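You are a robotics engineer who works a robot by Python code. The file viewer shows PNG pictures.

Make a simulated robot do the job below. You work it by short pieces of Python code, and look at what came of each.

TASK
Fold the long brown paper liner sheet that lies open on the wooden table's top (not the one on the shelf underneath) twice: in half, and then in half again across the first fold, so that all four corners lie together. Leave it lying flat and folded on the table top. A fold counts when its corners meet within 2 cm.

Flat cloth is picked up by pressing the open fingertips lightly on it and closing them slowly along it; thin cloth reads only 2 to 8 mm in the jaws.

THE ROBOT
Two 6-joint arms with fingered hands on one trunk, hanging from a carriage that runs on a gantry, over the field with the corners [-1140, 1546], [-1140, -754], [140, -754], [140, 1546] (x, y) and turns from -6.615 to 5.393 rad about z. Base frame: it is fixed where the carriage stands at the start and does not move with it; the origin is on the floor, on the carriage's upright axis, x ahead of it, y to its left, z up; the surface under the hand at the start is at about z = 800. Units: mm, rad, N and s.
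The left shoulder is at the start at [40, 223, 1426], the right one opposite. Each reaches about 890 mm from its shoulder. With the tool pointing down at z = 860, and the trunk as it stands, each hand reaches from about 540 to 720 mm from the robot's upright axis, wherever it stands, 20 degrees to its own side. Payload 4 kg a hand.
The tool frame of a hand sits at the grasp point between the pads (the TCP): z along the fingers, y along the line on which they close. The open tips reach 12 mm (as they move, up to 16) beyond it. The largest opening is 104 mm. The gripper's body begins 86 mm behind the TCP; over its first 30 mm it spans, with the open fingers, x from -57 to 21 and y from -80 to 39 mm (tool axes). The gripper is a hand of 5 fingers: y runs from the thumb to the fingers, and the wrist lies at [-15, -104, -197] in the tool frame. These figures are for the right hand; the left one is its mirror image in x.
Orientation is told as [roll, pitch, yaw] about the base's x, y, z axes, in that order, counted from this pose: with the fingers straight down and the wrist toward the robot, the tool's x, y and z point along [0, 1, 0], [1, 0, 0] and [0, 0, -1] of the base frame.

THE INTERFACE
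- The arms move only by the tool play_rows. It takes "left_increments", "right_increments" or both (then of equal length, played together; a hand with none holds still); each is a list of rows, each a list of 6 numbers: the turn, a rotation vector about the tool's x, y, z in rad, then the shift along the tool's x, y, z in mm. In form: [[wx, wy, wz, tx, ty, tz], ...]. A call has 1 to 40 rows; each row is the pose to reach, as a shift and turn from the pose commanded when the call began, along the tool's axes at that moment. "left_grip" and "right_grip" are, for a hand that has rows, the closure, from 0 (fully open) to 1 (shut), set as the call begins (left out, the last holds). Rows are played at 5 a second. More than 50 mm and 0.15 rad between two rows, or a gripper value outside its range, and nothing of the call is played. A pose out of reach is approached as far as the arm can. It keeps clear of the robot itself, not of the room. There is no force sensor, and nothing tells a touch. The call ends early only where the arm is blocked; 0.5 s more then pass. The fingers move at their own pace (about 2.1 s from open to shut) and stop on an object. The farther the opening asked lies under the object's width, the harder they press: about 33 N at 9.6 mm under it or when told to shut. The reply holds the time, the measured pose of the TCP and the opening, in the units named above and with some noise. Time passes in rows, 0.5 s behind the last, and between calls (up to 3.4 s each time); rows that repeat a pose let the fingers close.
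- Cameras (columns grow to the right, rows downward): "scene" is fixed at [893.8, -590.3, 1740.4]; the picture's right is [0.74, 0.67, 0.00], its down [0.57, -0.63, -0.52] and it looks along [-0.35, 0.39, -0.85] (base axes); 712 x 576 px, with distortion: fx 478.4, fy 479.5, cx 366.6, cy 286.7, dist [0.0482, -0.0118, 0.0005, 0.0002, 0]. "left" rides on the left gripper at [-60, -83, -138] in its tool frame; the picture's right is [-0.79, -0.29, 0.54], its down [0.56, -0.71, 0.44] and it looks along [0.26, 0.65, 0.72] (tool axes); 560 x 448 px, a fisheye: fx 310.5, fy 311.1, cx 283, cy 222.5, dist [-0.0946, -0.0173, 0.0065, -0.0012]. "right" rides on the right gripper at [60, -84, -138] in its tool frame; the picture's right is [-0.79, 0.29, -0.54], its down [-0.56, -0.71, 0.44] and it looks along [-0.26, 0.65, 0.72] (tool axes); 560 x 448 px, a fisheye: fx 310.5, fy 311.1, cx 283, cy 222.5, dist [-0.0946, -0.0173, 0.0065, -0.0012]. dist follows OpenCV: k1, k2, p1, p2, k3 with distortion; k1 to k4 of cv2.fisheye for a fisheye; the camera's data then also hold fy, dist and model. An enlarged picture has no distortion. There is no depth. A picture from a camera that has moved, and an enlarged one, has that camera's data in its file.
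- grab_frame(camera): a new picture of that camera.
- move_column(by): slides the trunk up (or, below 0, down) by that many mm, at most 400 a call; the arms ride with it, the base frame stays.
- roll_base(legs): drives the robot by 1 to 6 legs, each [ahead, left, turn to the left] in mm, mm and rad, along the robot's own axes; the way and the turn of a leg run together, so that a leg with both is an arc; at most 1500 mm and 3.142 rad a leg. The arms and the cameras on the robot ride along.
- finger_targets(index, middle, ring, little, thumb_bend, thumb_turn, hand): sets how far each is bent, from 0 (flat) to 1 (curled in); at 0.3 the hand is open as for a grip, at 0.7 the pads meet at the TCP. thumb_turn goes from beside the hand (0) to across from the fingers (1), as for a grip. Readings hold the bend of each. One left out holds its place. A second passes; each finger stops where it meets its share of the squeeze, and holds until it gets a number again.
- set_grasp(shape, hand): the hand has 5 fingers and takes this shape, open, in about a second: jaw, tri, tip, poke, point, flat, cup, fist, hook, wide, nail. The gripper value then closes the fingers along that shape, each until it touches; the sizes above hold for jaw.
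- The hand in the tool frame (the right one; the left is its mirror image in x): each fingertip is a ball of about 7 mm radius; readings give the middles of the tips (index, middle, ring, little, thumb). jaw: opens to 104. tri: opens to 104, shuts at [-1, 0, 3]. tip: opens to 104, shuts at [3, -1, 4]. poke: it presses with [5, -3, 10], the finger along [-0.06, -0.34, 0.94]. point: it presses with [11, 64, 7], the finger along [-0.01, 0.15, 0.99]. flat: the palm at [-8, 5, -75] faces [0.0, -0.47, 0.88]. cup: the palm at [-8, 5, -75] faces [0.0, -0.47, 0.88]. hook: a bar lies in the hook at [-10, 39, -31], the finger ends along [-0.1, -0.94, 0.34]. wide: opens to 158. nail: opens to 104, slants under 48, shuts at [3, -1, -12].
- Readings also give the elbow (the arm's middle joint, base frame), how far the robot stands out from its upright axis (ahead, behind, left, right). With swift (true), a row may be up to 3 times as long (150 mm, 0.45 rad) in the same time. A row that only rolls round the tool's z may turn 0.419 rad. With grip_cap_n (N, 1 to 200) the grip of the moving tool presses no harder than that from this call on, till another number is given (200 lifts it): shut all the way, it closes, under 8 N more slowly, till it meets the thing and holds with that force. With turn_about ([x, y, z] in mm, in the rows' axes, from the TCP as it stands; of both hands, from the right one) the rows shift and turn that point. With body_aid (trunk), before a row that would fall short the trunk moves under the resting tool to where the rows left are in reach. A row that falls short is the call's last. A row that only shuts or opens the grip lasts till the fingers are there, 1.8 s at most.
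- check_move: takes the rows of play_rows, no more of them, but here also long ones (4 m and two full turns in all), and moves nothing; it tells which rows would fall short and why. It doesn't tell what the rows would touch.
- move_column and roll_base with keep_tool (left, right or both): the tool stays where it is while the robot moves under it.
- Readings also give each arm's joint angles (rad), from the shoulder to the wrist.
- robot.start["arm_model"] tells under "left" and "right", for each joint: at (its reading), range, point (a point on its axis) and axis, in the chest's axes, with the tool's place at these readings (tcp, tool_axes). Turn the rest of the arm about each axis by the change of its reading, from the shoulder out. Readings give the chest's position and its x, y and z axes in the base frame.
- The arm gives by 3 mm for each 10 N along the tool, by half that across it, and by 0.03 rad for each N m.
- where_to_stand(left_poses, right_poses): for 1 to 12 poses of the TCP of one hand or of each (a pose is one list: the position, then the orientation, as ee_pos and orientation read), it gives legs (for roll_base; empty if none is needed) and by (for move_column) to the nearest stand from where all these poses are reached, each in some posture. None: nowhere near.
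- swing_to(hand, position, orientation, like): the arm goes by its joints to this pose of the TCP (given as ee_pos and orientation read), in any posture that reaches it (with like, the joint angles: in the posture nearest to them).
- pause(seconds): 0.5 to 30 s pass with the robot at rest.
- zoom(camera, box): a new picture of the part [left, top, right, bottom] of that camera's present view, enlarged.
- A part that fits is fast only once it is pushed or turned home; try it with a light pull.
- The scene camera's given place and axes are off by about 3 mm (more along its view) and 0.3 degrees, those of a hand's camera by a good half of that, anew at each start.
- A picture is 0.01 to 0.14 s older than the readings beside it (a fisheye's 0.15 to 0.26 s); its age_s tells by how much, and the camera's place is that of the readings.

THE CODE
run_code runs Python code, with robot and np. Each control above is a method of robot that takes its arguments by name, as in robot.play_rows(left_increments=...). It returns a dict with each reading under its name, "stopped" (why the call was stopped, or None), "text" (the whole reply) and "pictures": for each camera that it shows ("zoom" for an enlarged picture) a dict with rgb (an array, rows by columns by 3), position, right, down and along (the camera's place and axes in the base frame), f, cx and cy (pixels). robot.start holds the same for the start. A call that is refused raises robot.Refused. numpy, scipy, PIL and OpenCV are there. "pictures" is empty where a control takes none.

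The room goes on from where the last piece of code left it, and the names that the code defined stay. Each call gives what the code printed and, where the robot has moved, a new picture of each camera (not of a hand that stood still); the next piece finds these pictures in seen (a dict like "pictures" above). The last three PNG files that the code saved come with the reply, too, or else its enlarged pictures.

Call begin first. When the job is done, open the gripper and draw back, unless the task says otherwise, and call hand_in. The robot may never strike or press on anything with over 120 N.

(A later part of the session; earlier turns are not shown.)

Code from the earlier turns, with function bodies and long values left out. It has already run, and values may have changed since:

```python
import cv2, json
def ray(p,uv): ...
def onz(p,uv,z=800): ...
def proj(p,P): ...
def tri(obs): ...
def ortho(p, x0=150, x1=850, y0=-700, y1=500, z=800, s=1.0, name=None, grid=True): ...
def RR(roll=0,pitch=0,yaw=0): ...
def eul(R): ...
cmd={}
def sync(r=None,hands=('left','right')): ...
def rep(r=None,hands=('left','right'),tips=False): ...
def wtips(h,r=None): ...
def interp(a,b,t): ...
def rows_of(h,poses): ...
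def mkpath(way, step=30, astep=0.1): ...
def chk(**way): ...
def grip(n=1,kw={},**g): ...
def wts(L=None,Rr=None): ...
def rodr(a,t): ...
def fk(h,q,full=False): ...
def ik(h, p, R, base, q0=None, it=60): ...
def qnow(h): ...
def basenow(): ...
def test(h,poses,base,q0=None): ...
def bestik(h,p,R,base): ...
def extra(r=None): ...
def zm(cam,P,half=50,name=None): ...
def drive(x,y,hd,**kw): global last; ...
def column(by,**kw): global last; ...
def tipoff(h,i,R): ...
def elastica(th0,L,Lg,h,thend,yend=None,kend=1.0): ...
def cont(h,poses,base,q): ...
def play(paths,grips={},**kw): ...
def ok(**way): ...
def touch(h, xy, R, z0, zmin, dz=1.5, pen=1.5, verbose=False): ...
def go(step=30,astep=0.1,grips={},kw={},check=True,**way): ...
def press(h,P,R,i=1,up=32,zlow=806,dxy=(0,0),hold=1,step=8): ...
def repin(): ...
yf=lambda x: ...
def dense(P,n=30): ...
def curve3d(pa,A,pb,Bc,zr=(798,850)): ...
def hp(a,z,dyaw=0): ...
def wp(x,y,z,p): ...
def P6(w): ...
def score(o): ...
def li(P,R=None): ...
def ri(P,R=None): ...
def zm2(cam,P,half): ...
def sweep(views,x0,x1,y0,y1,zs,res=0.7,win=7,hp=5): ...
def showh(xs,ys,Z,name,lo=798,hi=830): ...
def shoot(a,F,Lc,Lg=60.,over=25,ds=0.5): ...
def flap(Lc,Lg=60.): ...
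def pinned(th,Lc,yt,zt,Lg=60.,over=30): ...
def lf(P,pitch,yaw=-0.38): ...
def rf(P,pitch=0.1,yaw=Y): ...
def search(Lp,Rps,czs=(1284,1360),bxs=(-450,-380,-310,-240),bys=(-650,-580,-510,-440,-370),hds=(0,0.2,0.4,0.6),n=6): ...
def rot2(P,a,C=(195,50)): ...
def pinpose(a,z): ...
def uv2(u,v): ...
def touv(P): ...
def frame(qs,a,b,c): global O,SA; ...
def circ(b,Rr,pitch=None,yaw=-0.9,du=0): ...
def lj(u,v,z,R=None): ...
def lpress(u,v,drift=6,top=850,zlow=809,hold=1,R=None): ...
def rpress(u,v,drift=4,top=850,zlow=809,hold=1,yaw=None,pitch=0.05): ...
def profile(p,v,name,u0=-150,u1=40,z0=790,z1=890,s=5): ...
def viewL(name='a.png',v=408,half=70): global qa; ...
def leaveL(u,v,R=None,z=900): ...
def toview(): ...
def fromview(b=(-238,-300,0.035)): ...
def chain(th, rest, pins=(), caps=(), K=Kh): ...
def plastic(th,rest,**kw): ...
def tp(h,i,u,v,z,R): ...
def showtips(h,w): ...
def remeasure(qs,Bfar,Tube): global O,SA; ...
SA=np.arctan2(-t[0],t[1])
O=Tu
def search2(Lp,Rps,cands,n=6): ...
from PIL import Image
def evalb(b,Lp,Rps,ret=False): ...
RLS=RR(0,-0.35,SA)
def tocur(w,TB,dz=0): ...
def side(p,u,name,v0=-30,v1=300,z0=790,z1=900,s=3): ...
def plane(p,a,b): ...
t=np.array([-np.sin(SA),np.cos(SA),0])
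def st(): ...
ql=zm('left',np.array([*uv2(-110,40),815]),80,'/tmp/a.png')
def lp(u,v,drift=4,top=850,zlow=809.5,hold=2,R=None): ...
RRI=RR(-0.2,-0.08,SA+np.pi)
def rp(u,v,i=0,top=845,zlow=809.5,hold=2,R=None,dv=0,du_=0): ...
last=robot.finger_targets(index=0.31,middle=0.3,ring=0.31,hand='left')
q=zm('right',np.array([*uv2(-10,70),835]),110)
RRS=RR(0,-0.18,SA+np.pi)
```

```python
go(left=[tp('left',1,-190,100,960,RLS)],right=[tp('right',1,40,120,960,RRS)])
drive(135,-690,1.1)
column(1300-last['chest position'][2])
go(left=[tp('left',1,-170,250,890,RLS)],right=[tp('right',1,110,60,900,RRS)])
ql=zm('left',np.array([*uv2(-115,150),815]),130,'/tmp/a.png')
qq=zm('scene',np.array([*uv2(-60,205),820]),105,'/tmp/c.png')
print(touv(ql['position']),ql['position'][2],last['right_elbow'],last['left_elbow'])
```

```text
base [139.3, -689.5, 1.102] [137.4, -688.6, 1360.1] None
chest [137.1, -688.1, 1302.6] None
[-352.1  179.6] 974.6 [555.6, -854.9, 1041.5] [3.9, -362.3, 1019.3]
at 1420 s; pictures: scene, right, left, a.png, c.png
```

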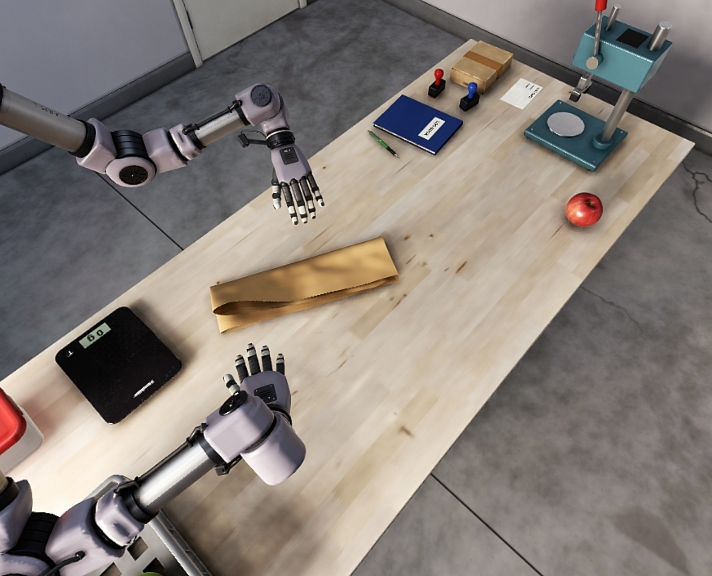

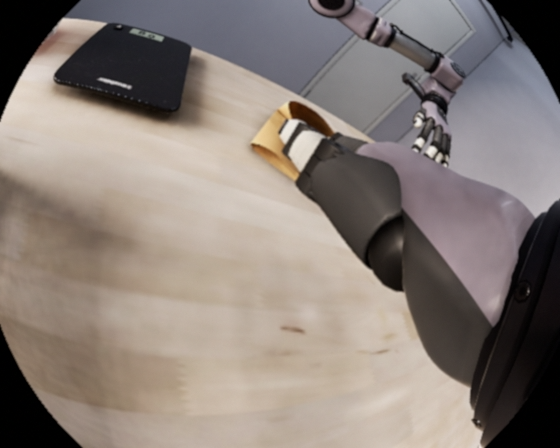

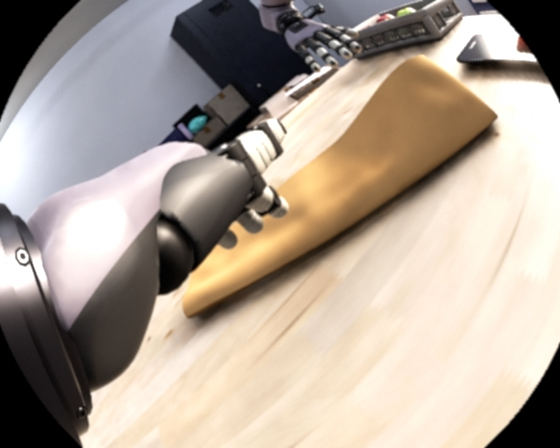

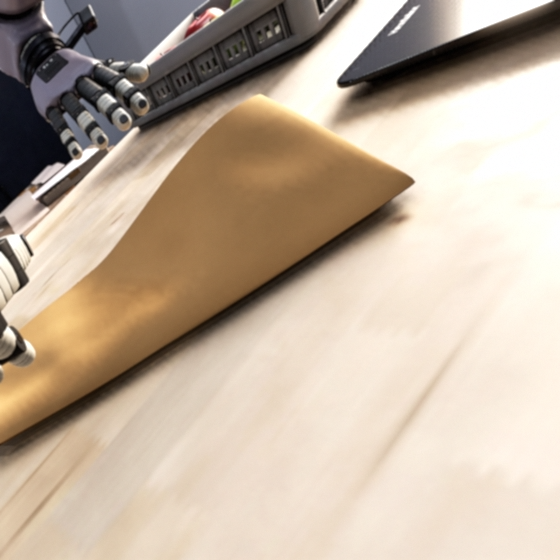

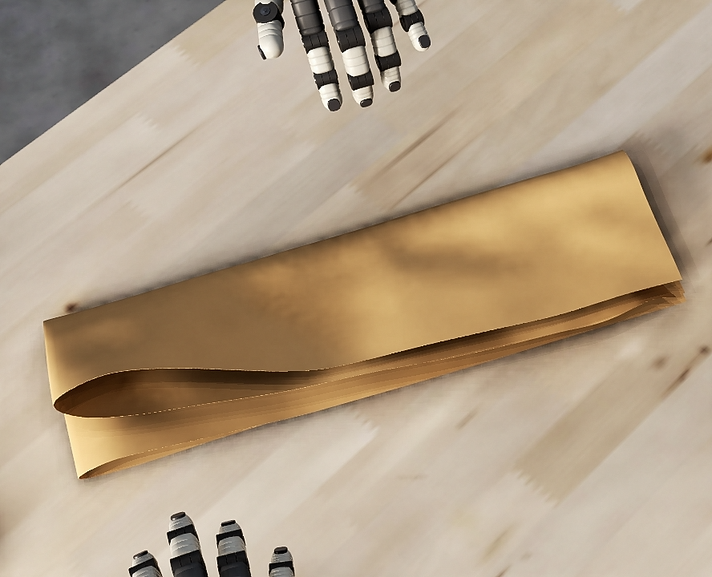

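```python
def sat(p):
    im=p['rgb'].astype(np.float32); return (im.max(2)-im.min(2))/(im.max(2)+1)
def P3(u,v,z): return np.array([*uv2(u,v),z])
def edge_u(p,v,z=812,u0=-160,u1=-85,th=None):
    S=sat(p); us=np.arange(u0,u1,0.25)
    px=proj(p,np.array([P3(u,v,z) for u in us])).astype(np.float32)
    if px.min()<0 or px[:,0].max()>S.shape[1]-1 or px[:,1].max()>S.shape[0]-1: return None
    s=cv2.remap(cv2.GaussianBlur(S,(0,0),0.7),px[None,:,0],px[None,:,1],cv2.INTER_LINEAR)[0]
    th=(np.median(s[:30])+np.median(s[-30:]))/2 if th is None else th
    k=np.where(s<th)[0]; return us[k.max()] if len(k) else None
def spine(pl,ps,vs=(10,50,100,150,200,250,300,350,395)):
    for v in vs:
        a=edge_u(pl,v); b=edge_u(ps,v)
        if a is None or b is None: print(v,a,b); continue
        ca=touv(pl['position'])[0],pl['position'][2]; cb=touv(ps['position'])[0],ps['position'][2]
        # lines in (u,z)
        sa=(a-ca[0])/(812-ca[1]); sb=(b-cb[0])/(812-cb[1]); dz=(b-a)/(sa-sb)
        print(v,'u %.1f z %.1f'%(a+sa*dz,812+dz),' left-edge on table u %.1f'%(a+sa*(801-812)), ' scene u@812 %.1f'%b)
def fixs(q):
    q=dict(q); q['position']=np.array(q['position'])+np.array([-7,2,0]); return q
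pl=robot.grab_frame(camera='left')['pictures']['left']
spine(pl,fixs(qq))
print(touv(onz(fixs(qq),[(79,478),(683,303)],801)))
```

```text
10 u -124.1 z 811.2  left-edge on table u -109.9  scene u@812 -123.5
50 u -127.5 z 804.2  left-edge on table u -123.2  scene u@812 -122.0
100 u -125.9 z 805.4  left-edge on table u -120.0  scene u@812 -121.2
150 u -125.5 z 804.7  left-edge on table u -120.6  scene u@812 -120.2
200 u -125.1 z 804.2  left-edge on table u -120.8  scene u@812 -119.5
250 u -123.0 z 806.3  left-edge on table u -115.8  scene u@812 -119.0
300 u -119.2 z 811.8  left-edge on table u -103.8  scene u@812 -119.0
350 u -120.3 z 808.4  left-edge on table u -109.9  scene u@812 -117.8
395 u -119.9 z 808.2  left-edge on table u -109.9  scene u@812 -117.2
[[ -5.2  -1.6]
 [ 11.8 410.4]]
at 1420 s; pictures: none, as the robot has not moved
```

```python
last=robot.finger_targets(index=0.04,middle=0.01,ring=0.035,little=0.09,hand='right'); sync(hands=('right',))
showtips('right',tp('right',1,-72,105,808,RRS)); showtips('left',tp('left',1,-132,105,813,RLS))
V0=105
go(left=[tp('left',1,-150,V0,850,RLS)],right=[tp('right',1,40,V0,850,RRS)])
go(left=[tp('left',1,-142,V0,815,RLS),tp('left',1,-131.5,V0,812,RLS)],right=[tp('right',1,30,V0,819,RRS),tp('right',1,15,V0,818,RRS)],step=10)
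go(right=[tp('right',1,-20,V0,817,RRS),tp('right',1,-40,V0,816,RRS)],step=7)
st()
qs=zm('scene',P3(-60,130,820),70,'/tmp/c.png')
```

```text
right [[-59.5, 80.0, 807.6], [-72.0, 105.0, 808.0], [-60.8, 130.1, 807.3], [-34.9, 153.5, 812.6], [-18.4, 55.1, 826.9]]
left [[-133.7, 83.8, 814.0], [-132.0, 105.0, 813.0], [-133.1, 125.9, 814.5], [-138.6, 151.4, 838.7], [-151.7, 54.6, 859.9]]
left [[-131.1, 82.4, 813.2], [-129.3, 103.6, 812.3], [-130.4, 124.5, 813.8], [-136.1, 150.0, 838.0], [-149.2, 53.1, 859.0]]
right [[-26.2, 79.2, 813.2], [-38.6, 104.2, 813.7], [-27.4, 129.3, 813.0], [-1.4, 152.6, 818.4], [14.8, 54.2, 832.5]]
at 1427 s; pictures: scene, right, left, c.png
```

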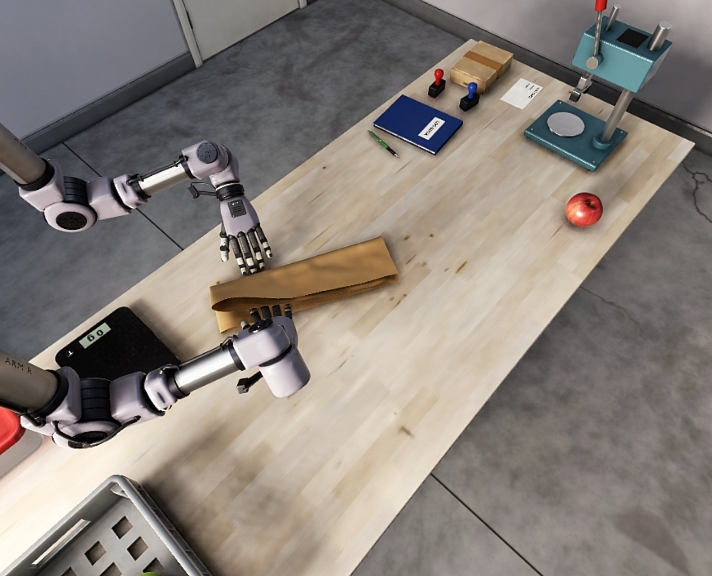

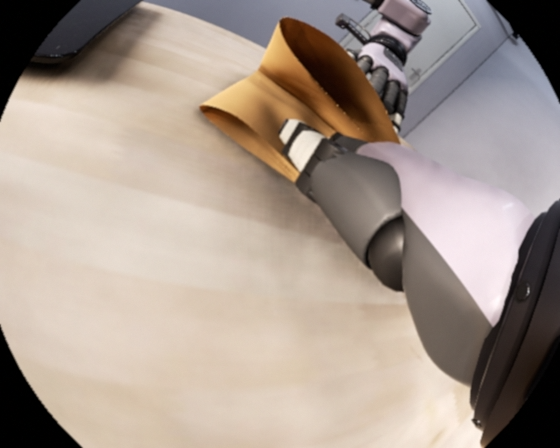

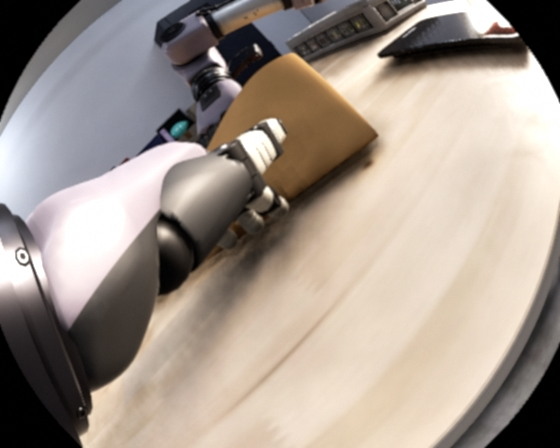

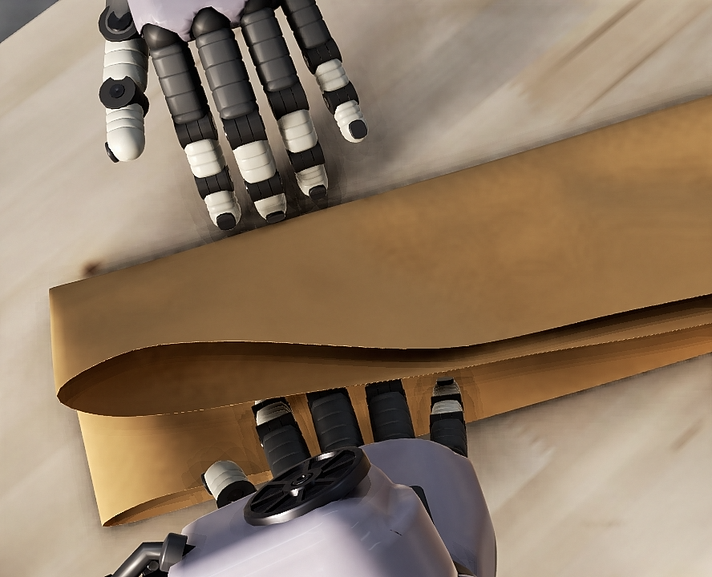

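```python
def offs(h,i=1):
    T=wtips(h)[i]; C=cmd[h][0]+tipoff(h,i,cmd[h][1]); d=touv(T)-touv(C); return np.array([d[0],d[1],T[2]-C[2]])
go(right=[tp('right',1,-58,V0,816,RRS),tp('right',1,-73,V0,815,RRS)],step=6)
orr=offs('right'); print(orr)
go(right=[tp('right',1,-73,V0,811-orr[2],RRS),tp('right',1,-73,V0,808.5-orr[2],RRS),tp('right',1,-73,V0,806.5-orr[2],RRS)],step=3)
ol=offs('left'); print(ol); st()
arc=[(-129.5,815),(-127,819),(-123,822),(-118,824)]
go(left=[tp('left',1,u-ol[0],V0,z-ol[2],RLS) for u,z in arc],step=4)
st()
qs=zm('scene',P3(-60,205,820),105,'/tmp/c.png')
ql=zm('left',P3(-105,50,815),90,'/tmp/a.png')
qr=zm('right',P3(-90,30,820),70,'/tmp/b.png')
```

```text
[ 1.9 -1.6  0.3]
[1.2 0.1 0.8]
left [[-132.1, 83.9, 813.7], [-130.3, 105.1, 812.8], [-131.4, 126.0, 814.3], [-137.1, 151.5, 838.5], [-150.2, 54.6, 859.5]]
right [[-60.0, 77.5, 807.2], [-73.3, 102.6, 808.2], [-59.9, 128.6, 808.1], [-34.7, 151.5, 811.3], [-18.2, 53.1, 825.5]]
left [[-121.8, 82.5, 823.9], [-120.1, 103.7, 823.0], [-121.2, 124.6, 824.6], [-126.8, 150.0, 848.8], [-139.9, 53.1, 869.7]]
right [[-59.9, 77.6, 807.0], [-73.2, 102.8, 808.0], [-59.7, 128.7, 808.0], [-34.4, 151.5, 811.1], [-18.3, 53.0, 825.3]]
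at 1432 s; pictures: scene, right, left, c.png, a.png, b.png
```

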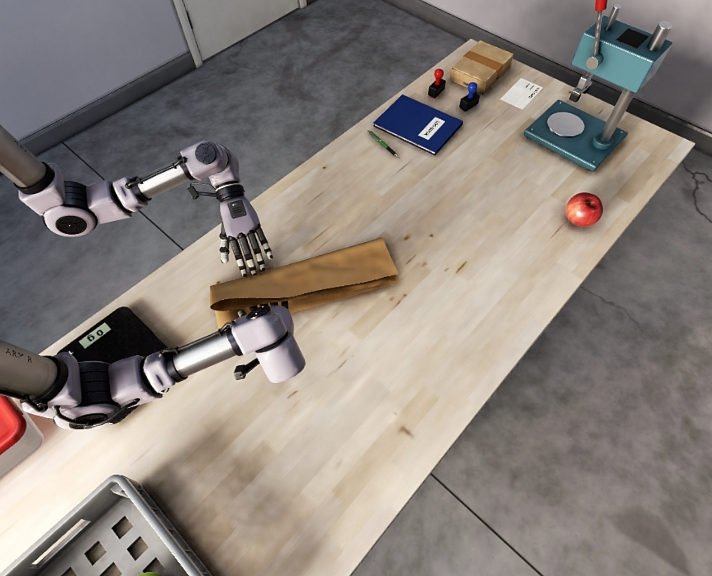

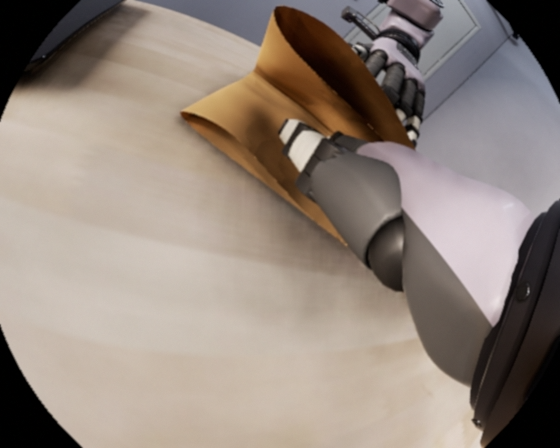

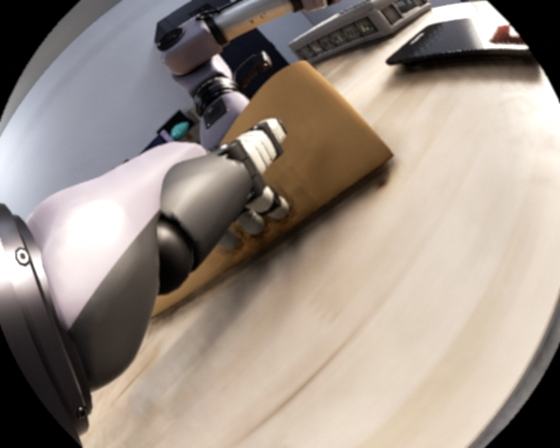

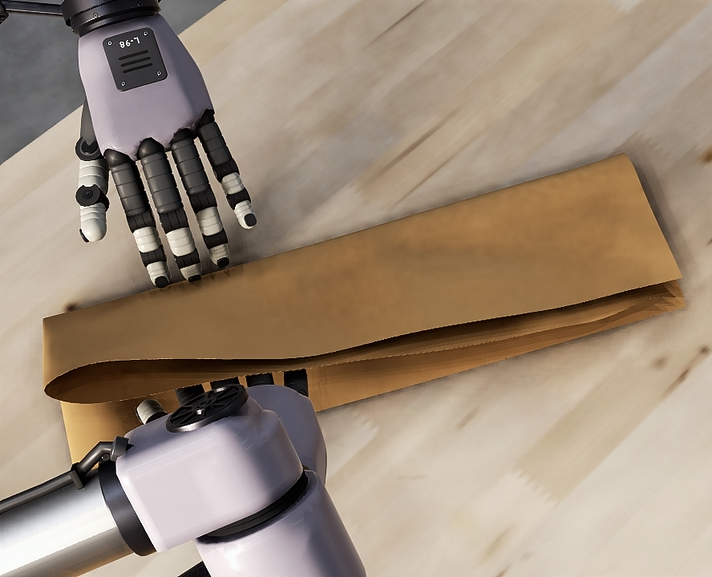

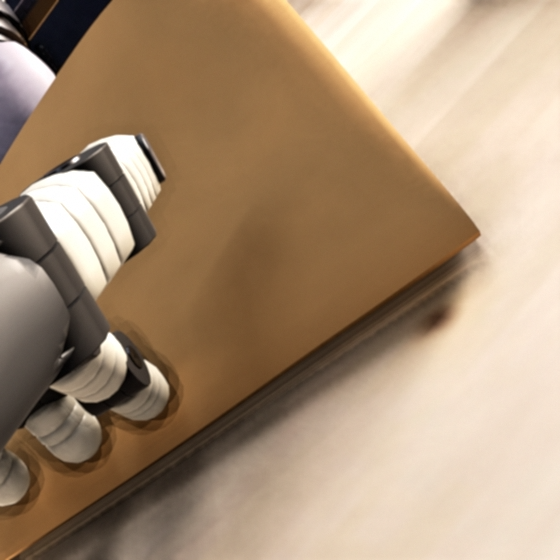

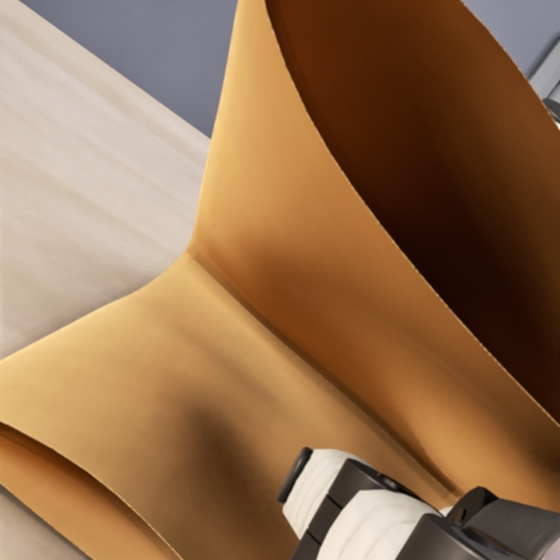

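```python
def L(u,z,v=None): return tp('left',1,u-ol[0],V0 if v is None else v,z-ol[2],RLS)
go(left=[L(-130,826),L(-142,820),L(-141,808),L(-135,807.8),L(-132,808)],step=5)
ol=offs('left'); st()
ql=zm('left',P3(-115,80,810),50,'/tmp/b.png')
arc=[(-130.5,809.5),(-129,812),(-127,815),(-123.5,819),(-118,822.5)]
go(left=[L(u,z) for u,z in arc],step=4)
st()
qs=zm('scene',P3(-60,205,820),105,'/tmp/c.png')
ql=zm('left',P3(-105,50,815),90,'/tmp/a.png')
```

```text
left [[-134.3, 84.3, 806.8], [-132.6, 105.3, 807.6], [-133.7, 126.4, 807.5], [-139.4, 151.8, 831.7], [-152.5, 54.9, 852.5]]
right [[-60.2, 77.7, 806.9], [-73.4, 102.8, 807.9], [-60.0, 128.8, 807.9], [-34.7, 151.6, 811.0], [-18.5, 53.1, 825.2]]
left [[-121.2, 84.6, 822.3], [-118.8, 105.7, 821.4], [-120.4, 126.7, 823.0], [-126.0, 152.1, 847.2], [-139.3, 55.3, 868.1]]
right [[-60.1, 77.7, 807.0], [-73.3, 102.9, 808.0], [-59.9, 128.8, 808.0], [-34.6, 151.6, 811.1], [-18.4, 53.2, 825.3]]
at 1437 s; pictures: scene, b.png, c.png, a.png
```

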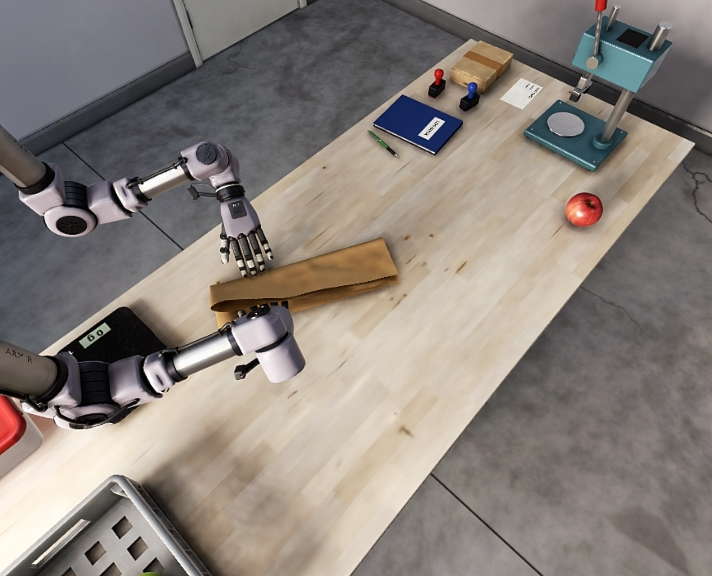

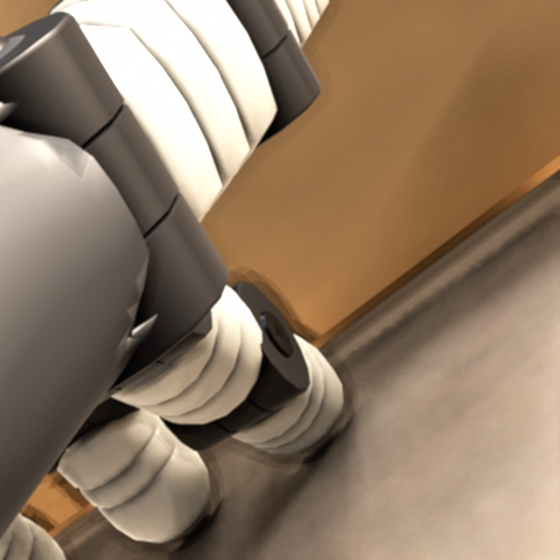

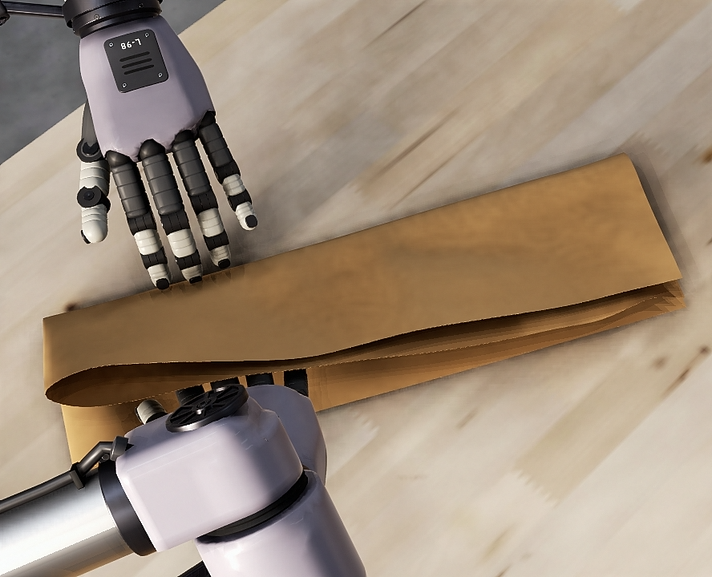

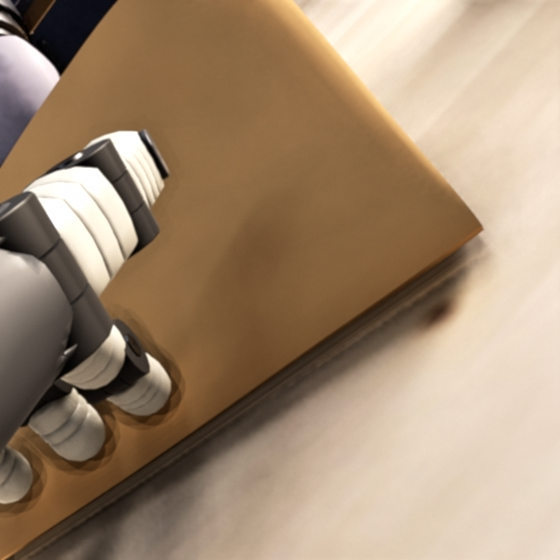

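```python
kl=onz(ql,(435,317))[0]; ks=onz(qs,(71,306))[0]; print(kl,ks,kl-ks)
qs2=dict(qs); qs2['position']=np.array(qs['position'])+(kl-ks)
n1,d1=plane(ql,(483,229),(20,556)); n2,d2=plane(qs2,(43,318),(290,250))
for v in (0,50,100,150):
    X=np.linalg.solve(np.array([n1,n2,t]),[d1,d2,v+t[:2]@O]); print(v,touv(X),X[2])
print(proj(qs2,wtips('left')[:3]).round(1), proj(ql,wtips('left')[:3]).round(1))
qz=zm('scene',P3(-115,105,815),25,'/tmp/c.png'); qz=dict(qz); qz['position']=np.array(qz['position'])+(kl-ks); print(proj(qz,wtips('left')[:3]).round(1))
```

```text
[ 237.9 -384.8  800. ] [ 242.8 -384.   800. ] [-4.9 -0.8  0. ]
0 [-125.6    0. ] 807.0451583678687
50 [-124.4   50. ] 806.0647451258013
100 [-123.2  100. ] 805.084331883734
150 [-122.  150.] 804.1039186416666
[[162.5 273. ]
 [194.3 267.1]
 [223.4 254.6]] [[138.7 391.7]
 [ 74.9 437.2]
 [  8.4 482.3]]
[[246.2 294.7]
 [379.9 269.9]
 [502.8 217.2]]
at 1437 s; pictures: c.png
```

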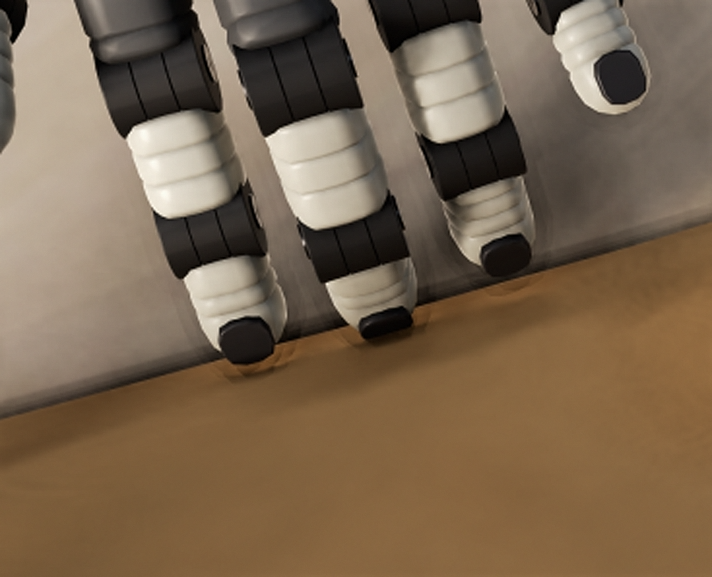

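```python
go(left=[L(-130,826),L(-142,820),L(-141,808.5),L(-135,808)],step=5)
ims=[]
def snap():
    q=zm('scene',P3(-115,105,815),25); ims.append(cv2.resize(q['rgb'],(475,384)))
    T=wtips('left')[:3]; print(np.c_[touv(T),T[:,2]].round(1).tolist(), last['left_bend'][:3])
snap()
for u in (-132,-129.5,-127):
    go(left=[L(u,808)]); snap()
Image.fromarray(np.vstack([np.hstack(ims[:2]),np.hstack(ims[2:])])).save('/tmp/c.png')
ql=zm('left',P3(-115,70,810),60,'/tmp/b.png')
```

```text
[[-137.8, 83.7, 810.3], [-135.5, 104.9, 809.4], [-137.3, 125.8, 811.0]] [0.32, 0.3, 0.31]
[[-133.9, 83.8, 809.2], [-131.6, 104.9, 808.3], [-133.3, 125.9, 809.9]] [0.32, 0.3, 0.31]
[[-132.1, 83.7, 809.9], [-129.7, 104.8, 809.0], [-131.5, 125.8, 810.6]] [0.32, 0.3, 0.31]
[[-128.6, 83.8, 809.6], [-127.1, 105.3, 808.7], [-128.0, 125.9, 810.4]] [0.32, 0.31, 0.31]
at 1442 s; pictures: scene, left, c.png, b.png
```

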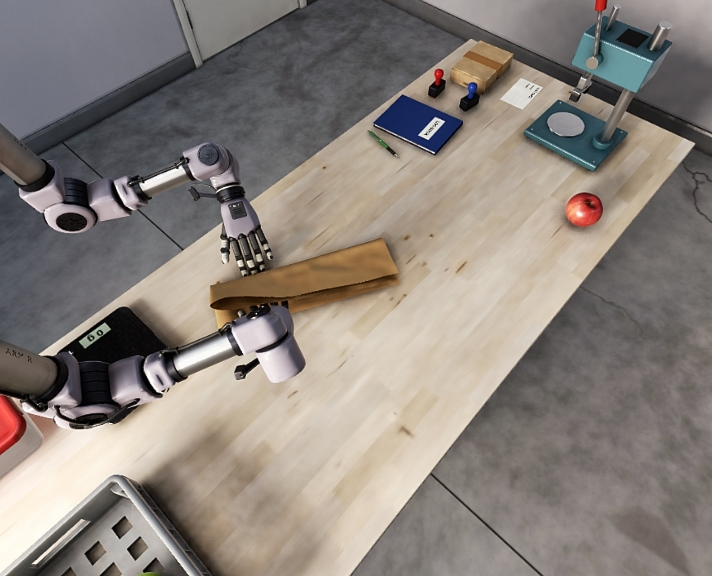

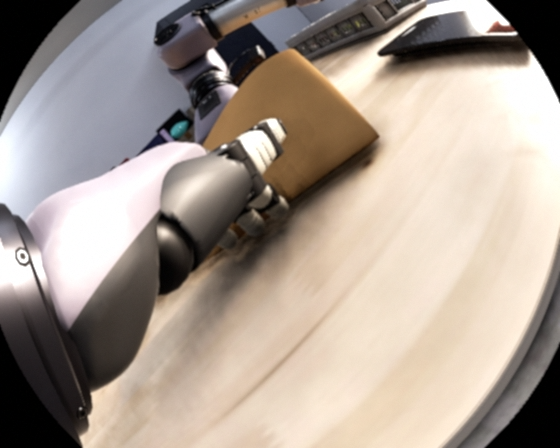

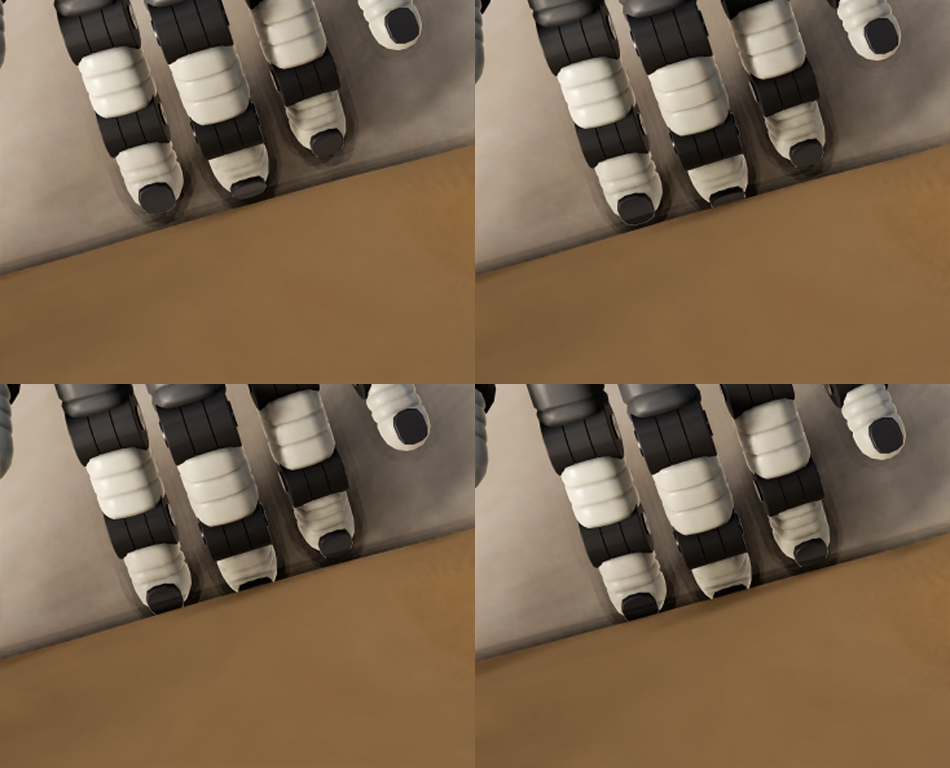

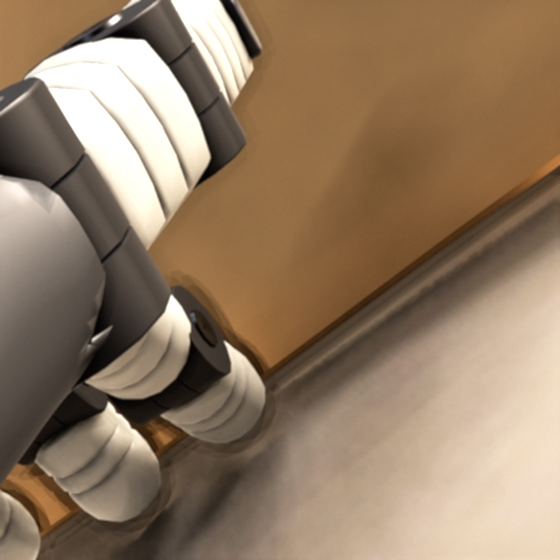

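```python
ol=offs('left'); print(ol)
arc=[(-125.5,809.3),(-124,812),(-122,815.5),(-119,819),(-114.5,822)]
go(left=[L(u,z) for u,z in arc],step=4)
st()
qs=zm('scene',P3(-60,205,820),105,'/tmp/c.png')
ql=zm('left',P3(-105,50,815),90,'/tmp/a.png')
qr=zm('right',P3(-90,30,820),70,'/tmp/b.png')
```

```text
[ 1.3 -0.1 -0.6]
left [[-116.1, 84.2, 824.4], [-115.6, 105.9, 821.4], [-115.5, 126.3, 825.2], [-121.2, 151.7, 849.4], [-134.4, 54.8, 870.1]]
right [[-59.8, 77.9, 806.8], [-73.1, 103.0, 807.9], [-60.8, 127.9, 807.7], [-34.4, 151.8, 811.2], [-18.2, 53.3, 825.1]]
at 1444 s; pictures: scene, left, c.png, a.png, b.png
```

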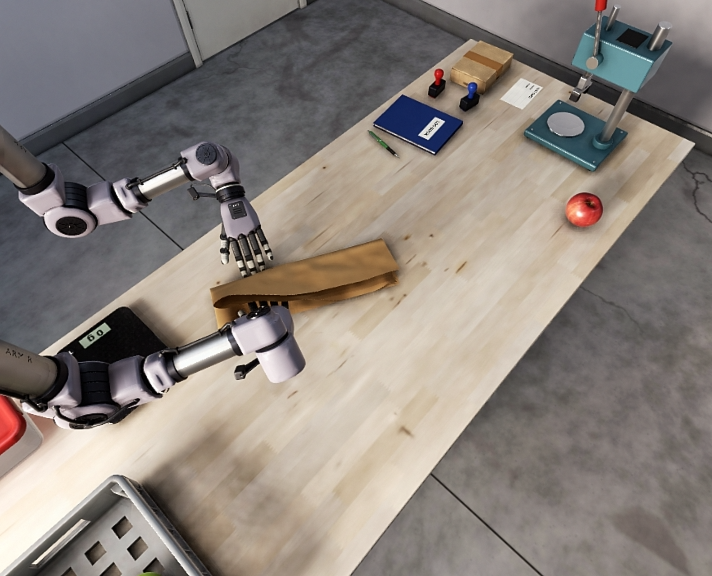

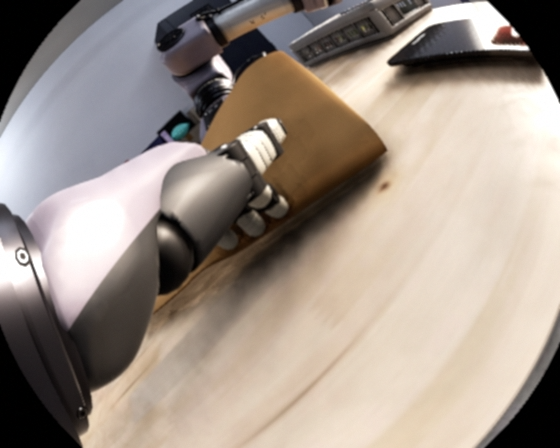

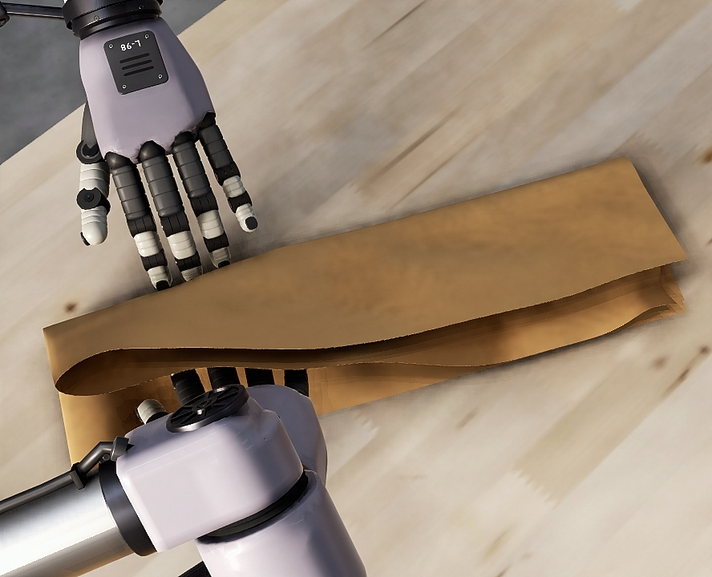

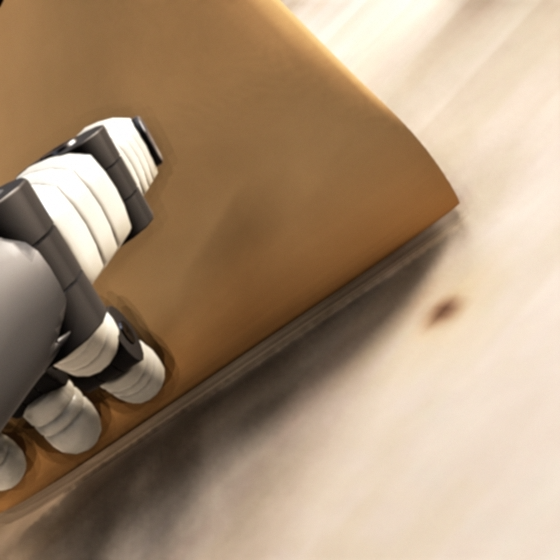

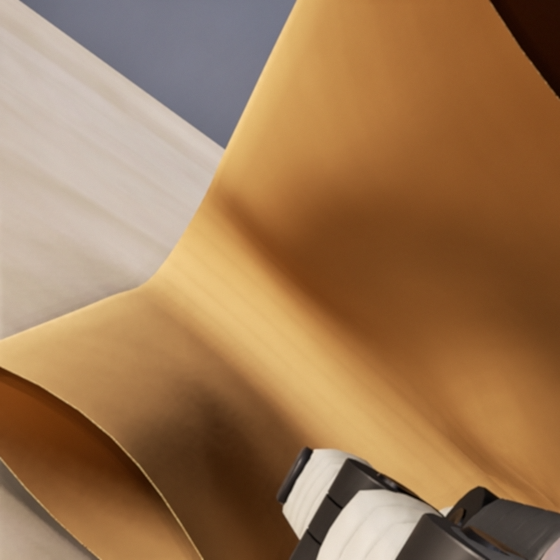

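```python
arc=[(-111,822),(-107,821.5),(-103,820.5)]
go(left=[L(u,z) for u,z in arc],step=4)
st()
qs=zm('scene',P3(-60,205,820),105,'/tmp/c.png')
ql=zm('left',P3(-105,50,815),90,'/tmp/a.png')
qr=zm('right',P3(-90,30,820),70,'/tmp/b.png')
```

```text
left [[-103.3, 83.1, 822.7], [-102.2, 103.9, 822.4], [-103.6, 125.2, 823.4], [-109.4, 150.6, 847.6], [-122.4, 53.7, 868.5]]
right [[-59.8, 77.7, 806.9], [-73.2, 102.8, 808.0], [-60.9, 127.7, 807.8], [-34.6, 151.7, 811.1], [-18.1, 53.3, 825.2]]
at 1447 s; pictures: scene, left, c.png, a.png, b.png
```

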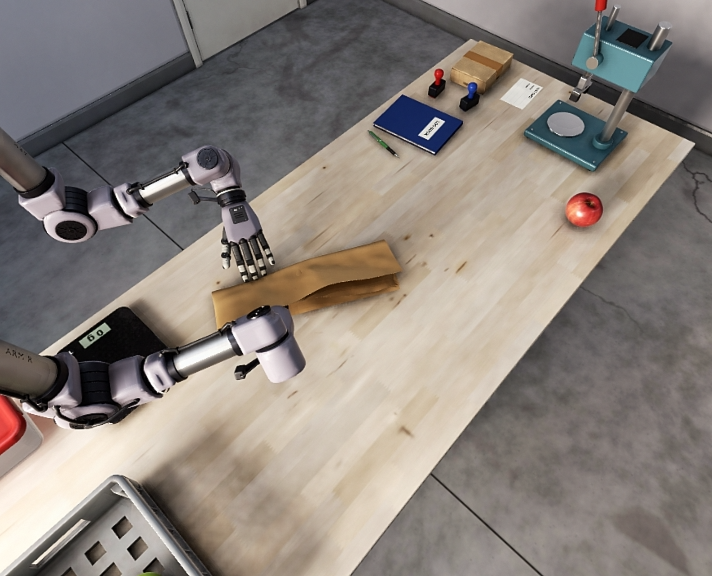

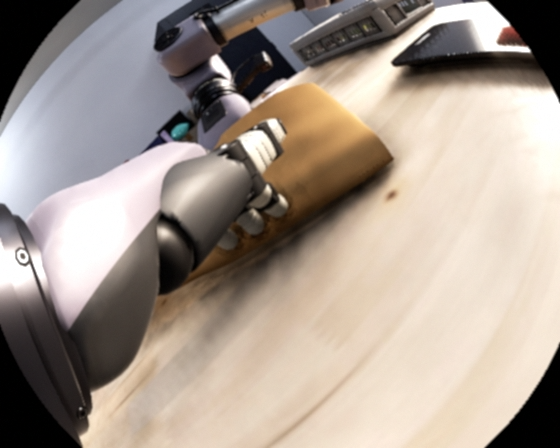

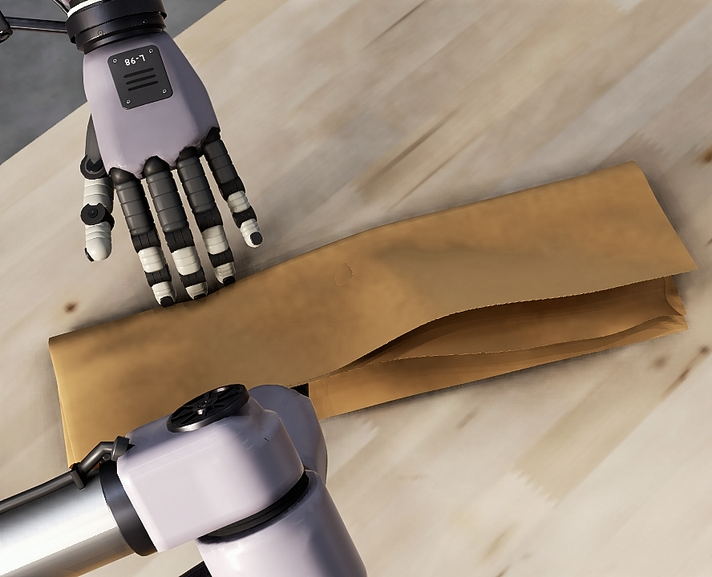

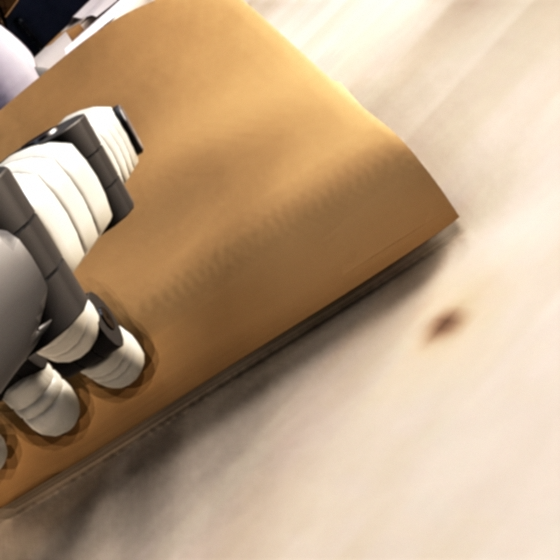

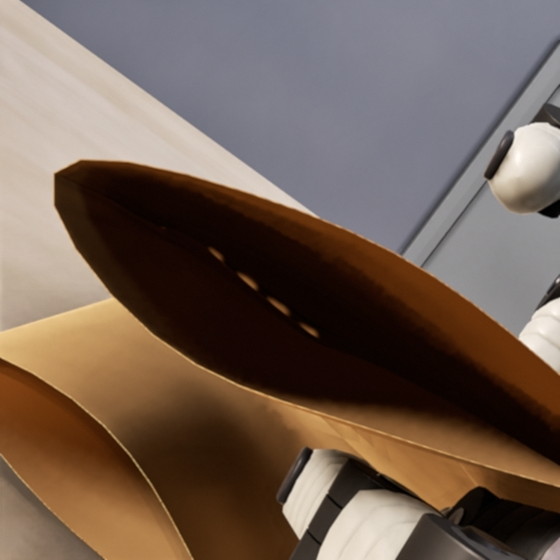

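```python
go(left=[L(-110,823),L(-120,824),L(-135,824),L(-148,826)],step=5)
qs=zm('scene',P3(-60,205,820),105,'/tmp/c.png')
ql=zm('left',P3(-105,50,815),90,'/tmp/a.png')
qr=zm('right',P3(-90,30,820),70,'/tmp/b.png')
```

```text
at 1449 s; pictures: scene, left, c.png, a.png, b.png
```

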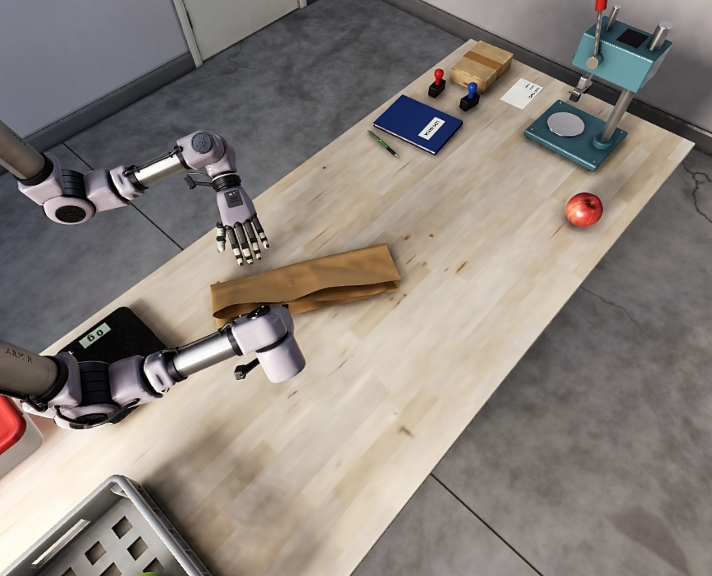

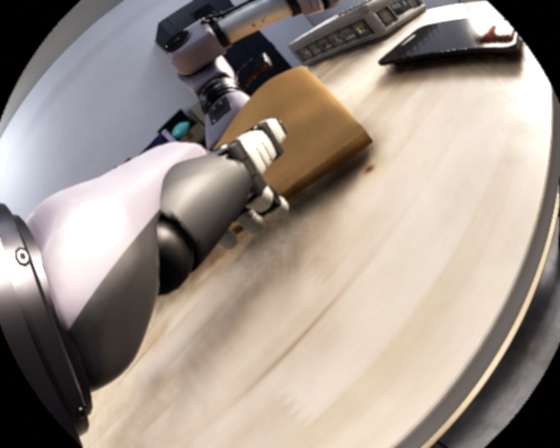

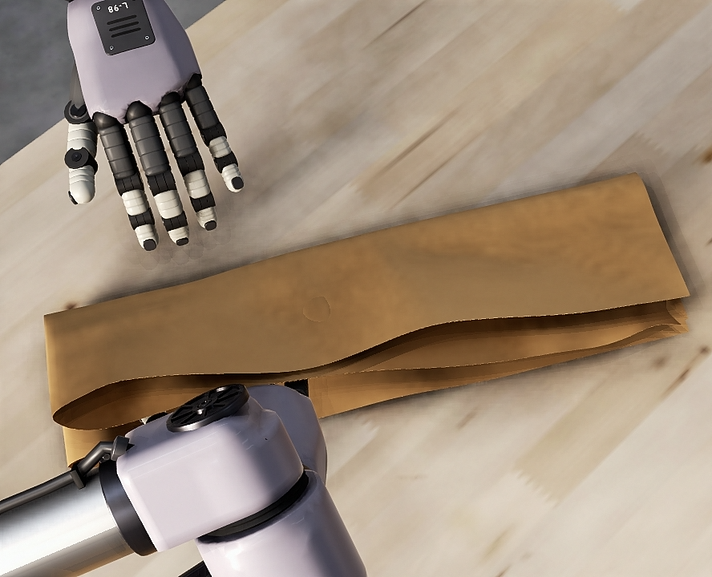

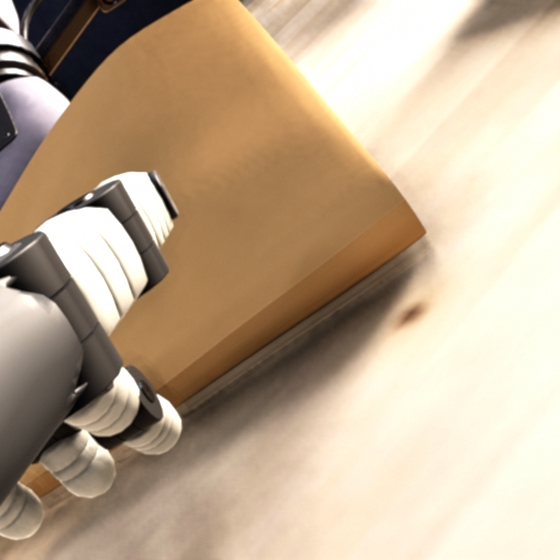

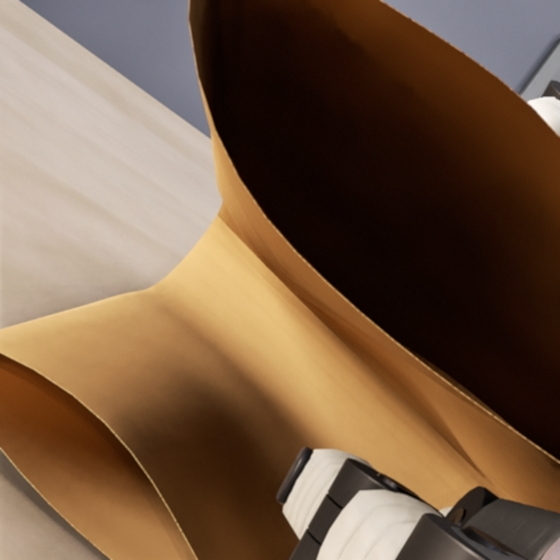

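```python
def Rr(u,z,v=None): return tp('right',1,u,V0 if v is None else v,z,RRS)
go(right=[Rr(-73,809.5),Rr(-71,813),Rr(-62,813)],step=3)
V0=190
go(right=[Rr(-58,813,150),Rr(-58,812.5)],left=[L(-160,835,150),L(-160,835,V0+40)],step=7)
st()
qs=zm('scene',P3(-60,205,820),105,'/tmp/c.png')
ql=zm('left',P3(-105,150,815),90,'/tmp/a.png')
qs2=fixs(qs); qs2['position']=qs2['position']+np.array([-1,-1,0])
print([ (v,edge_u(qs2,v,z=812,u1=-70)) for v in (10,50,100,150,200,250,300,350,395)])
```

```text
left [[-163.5, 209.6, 834.3], [-161.7, 229.7, 834.2], [-163.1, 251.0, 835.2], [-168.7, 276.4, 859.4], [-181.9, 179.6, 880.4]]
right [[-42.4, 161.5, 808.2], [-56.3, 187.4, 810.2], [-44.4, 212.4, 810.1], [-18.3, 235.3, 814.1], [-1.9, 136.9, 828.2]]
[(10, np.float64(-70.25)), (50, np.float64(-74.25)), (100, np.float64(-118.25)), (150, np.float64(-116.0)), (200, np.float64(-116.5)), (250, np.float64(-116.75)), (300, np.float64(-115.25)), (350, np.float64(-112.75)), (395, np.float64(-110.25))]
at 1455 s; pictures: scene, right, left, c.png, a.png
```

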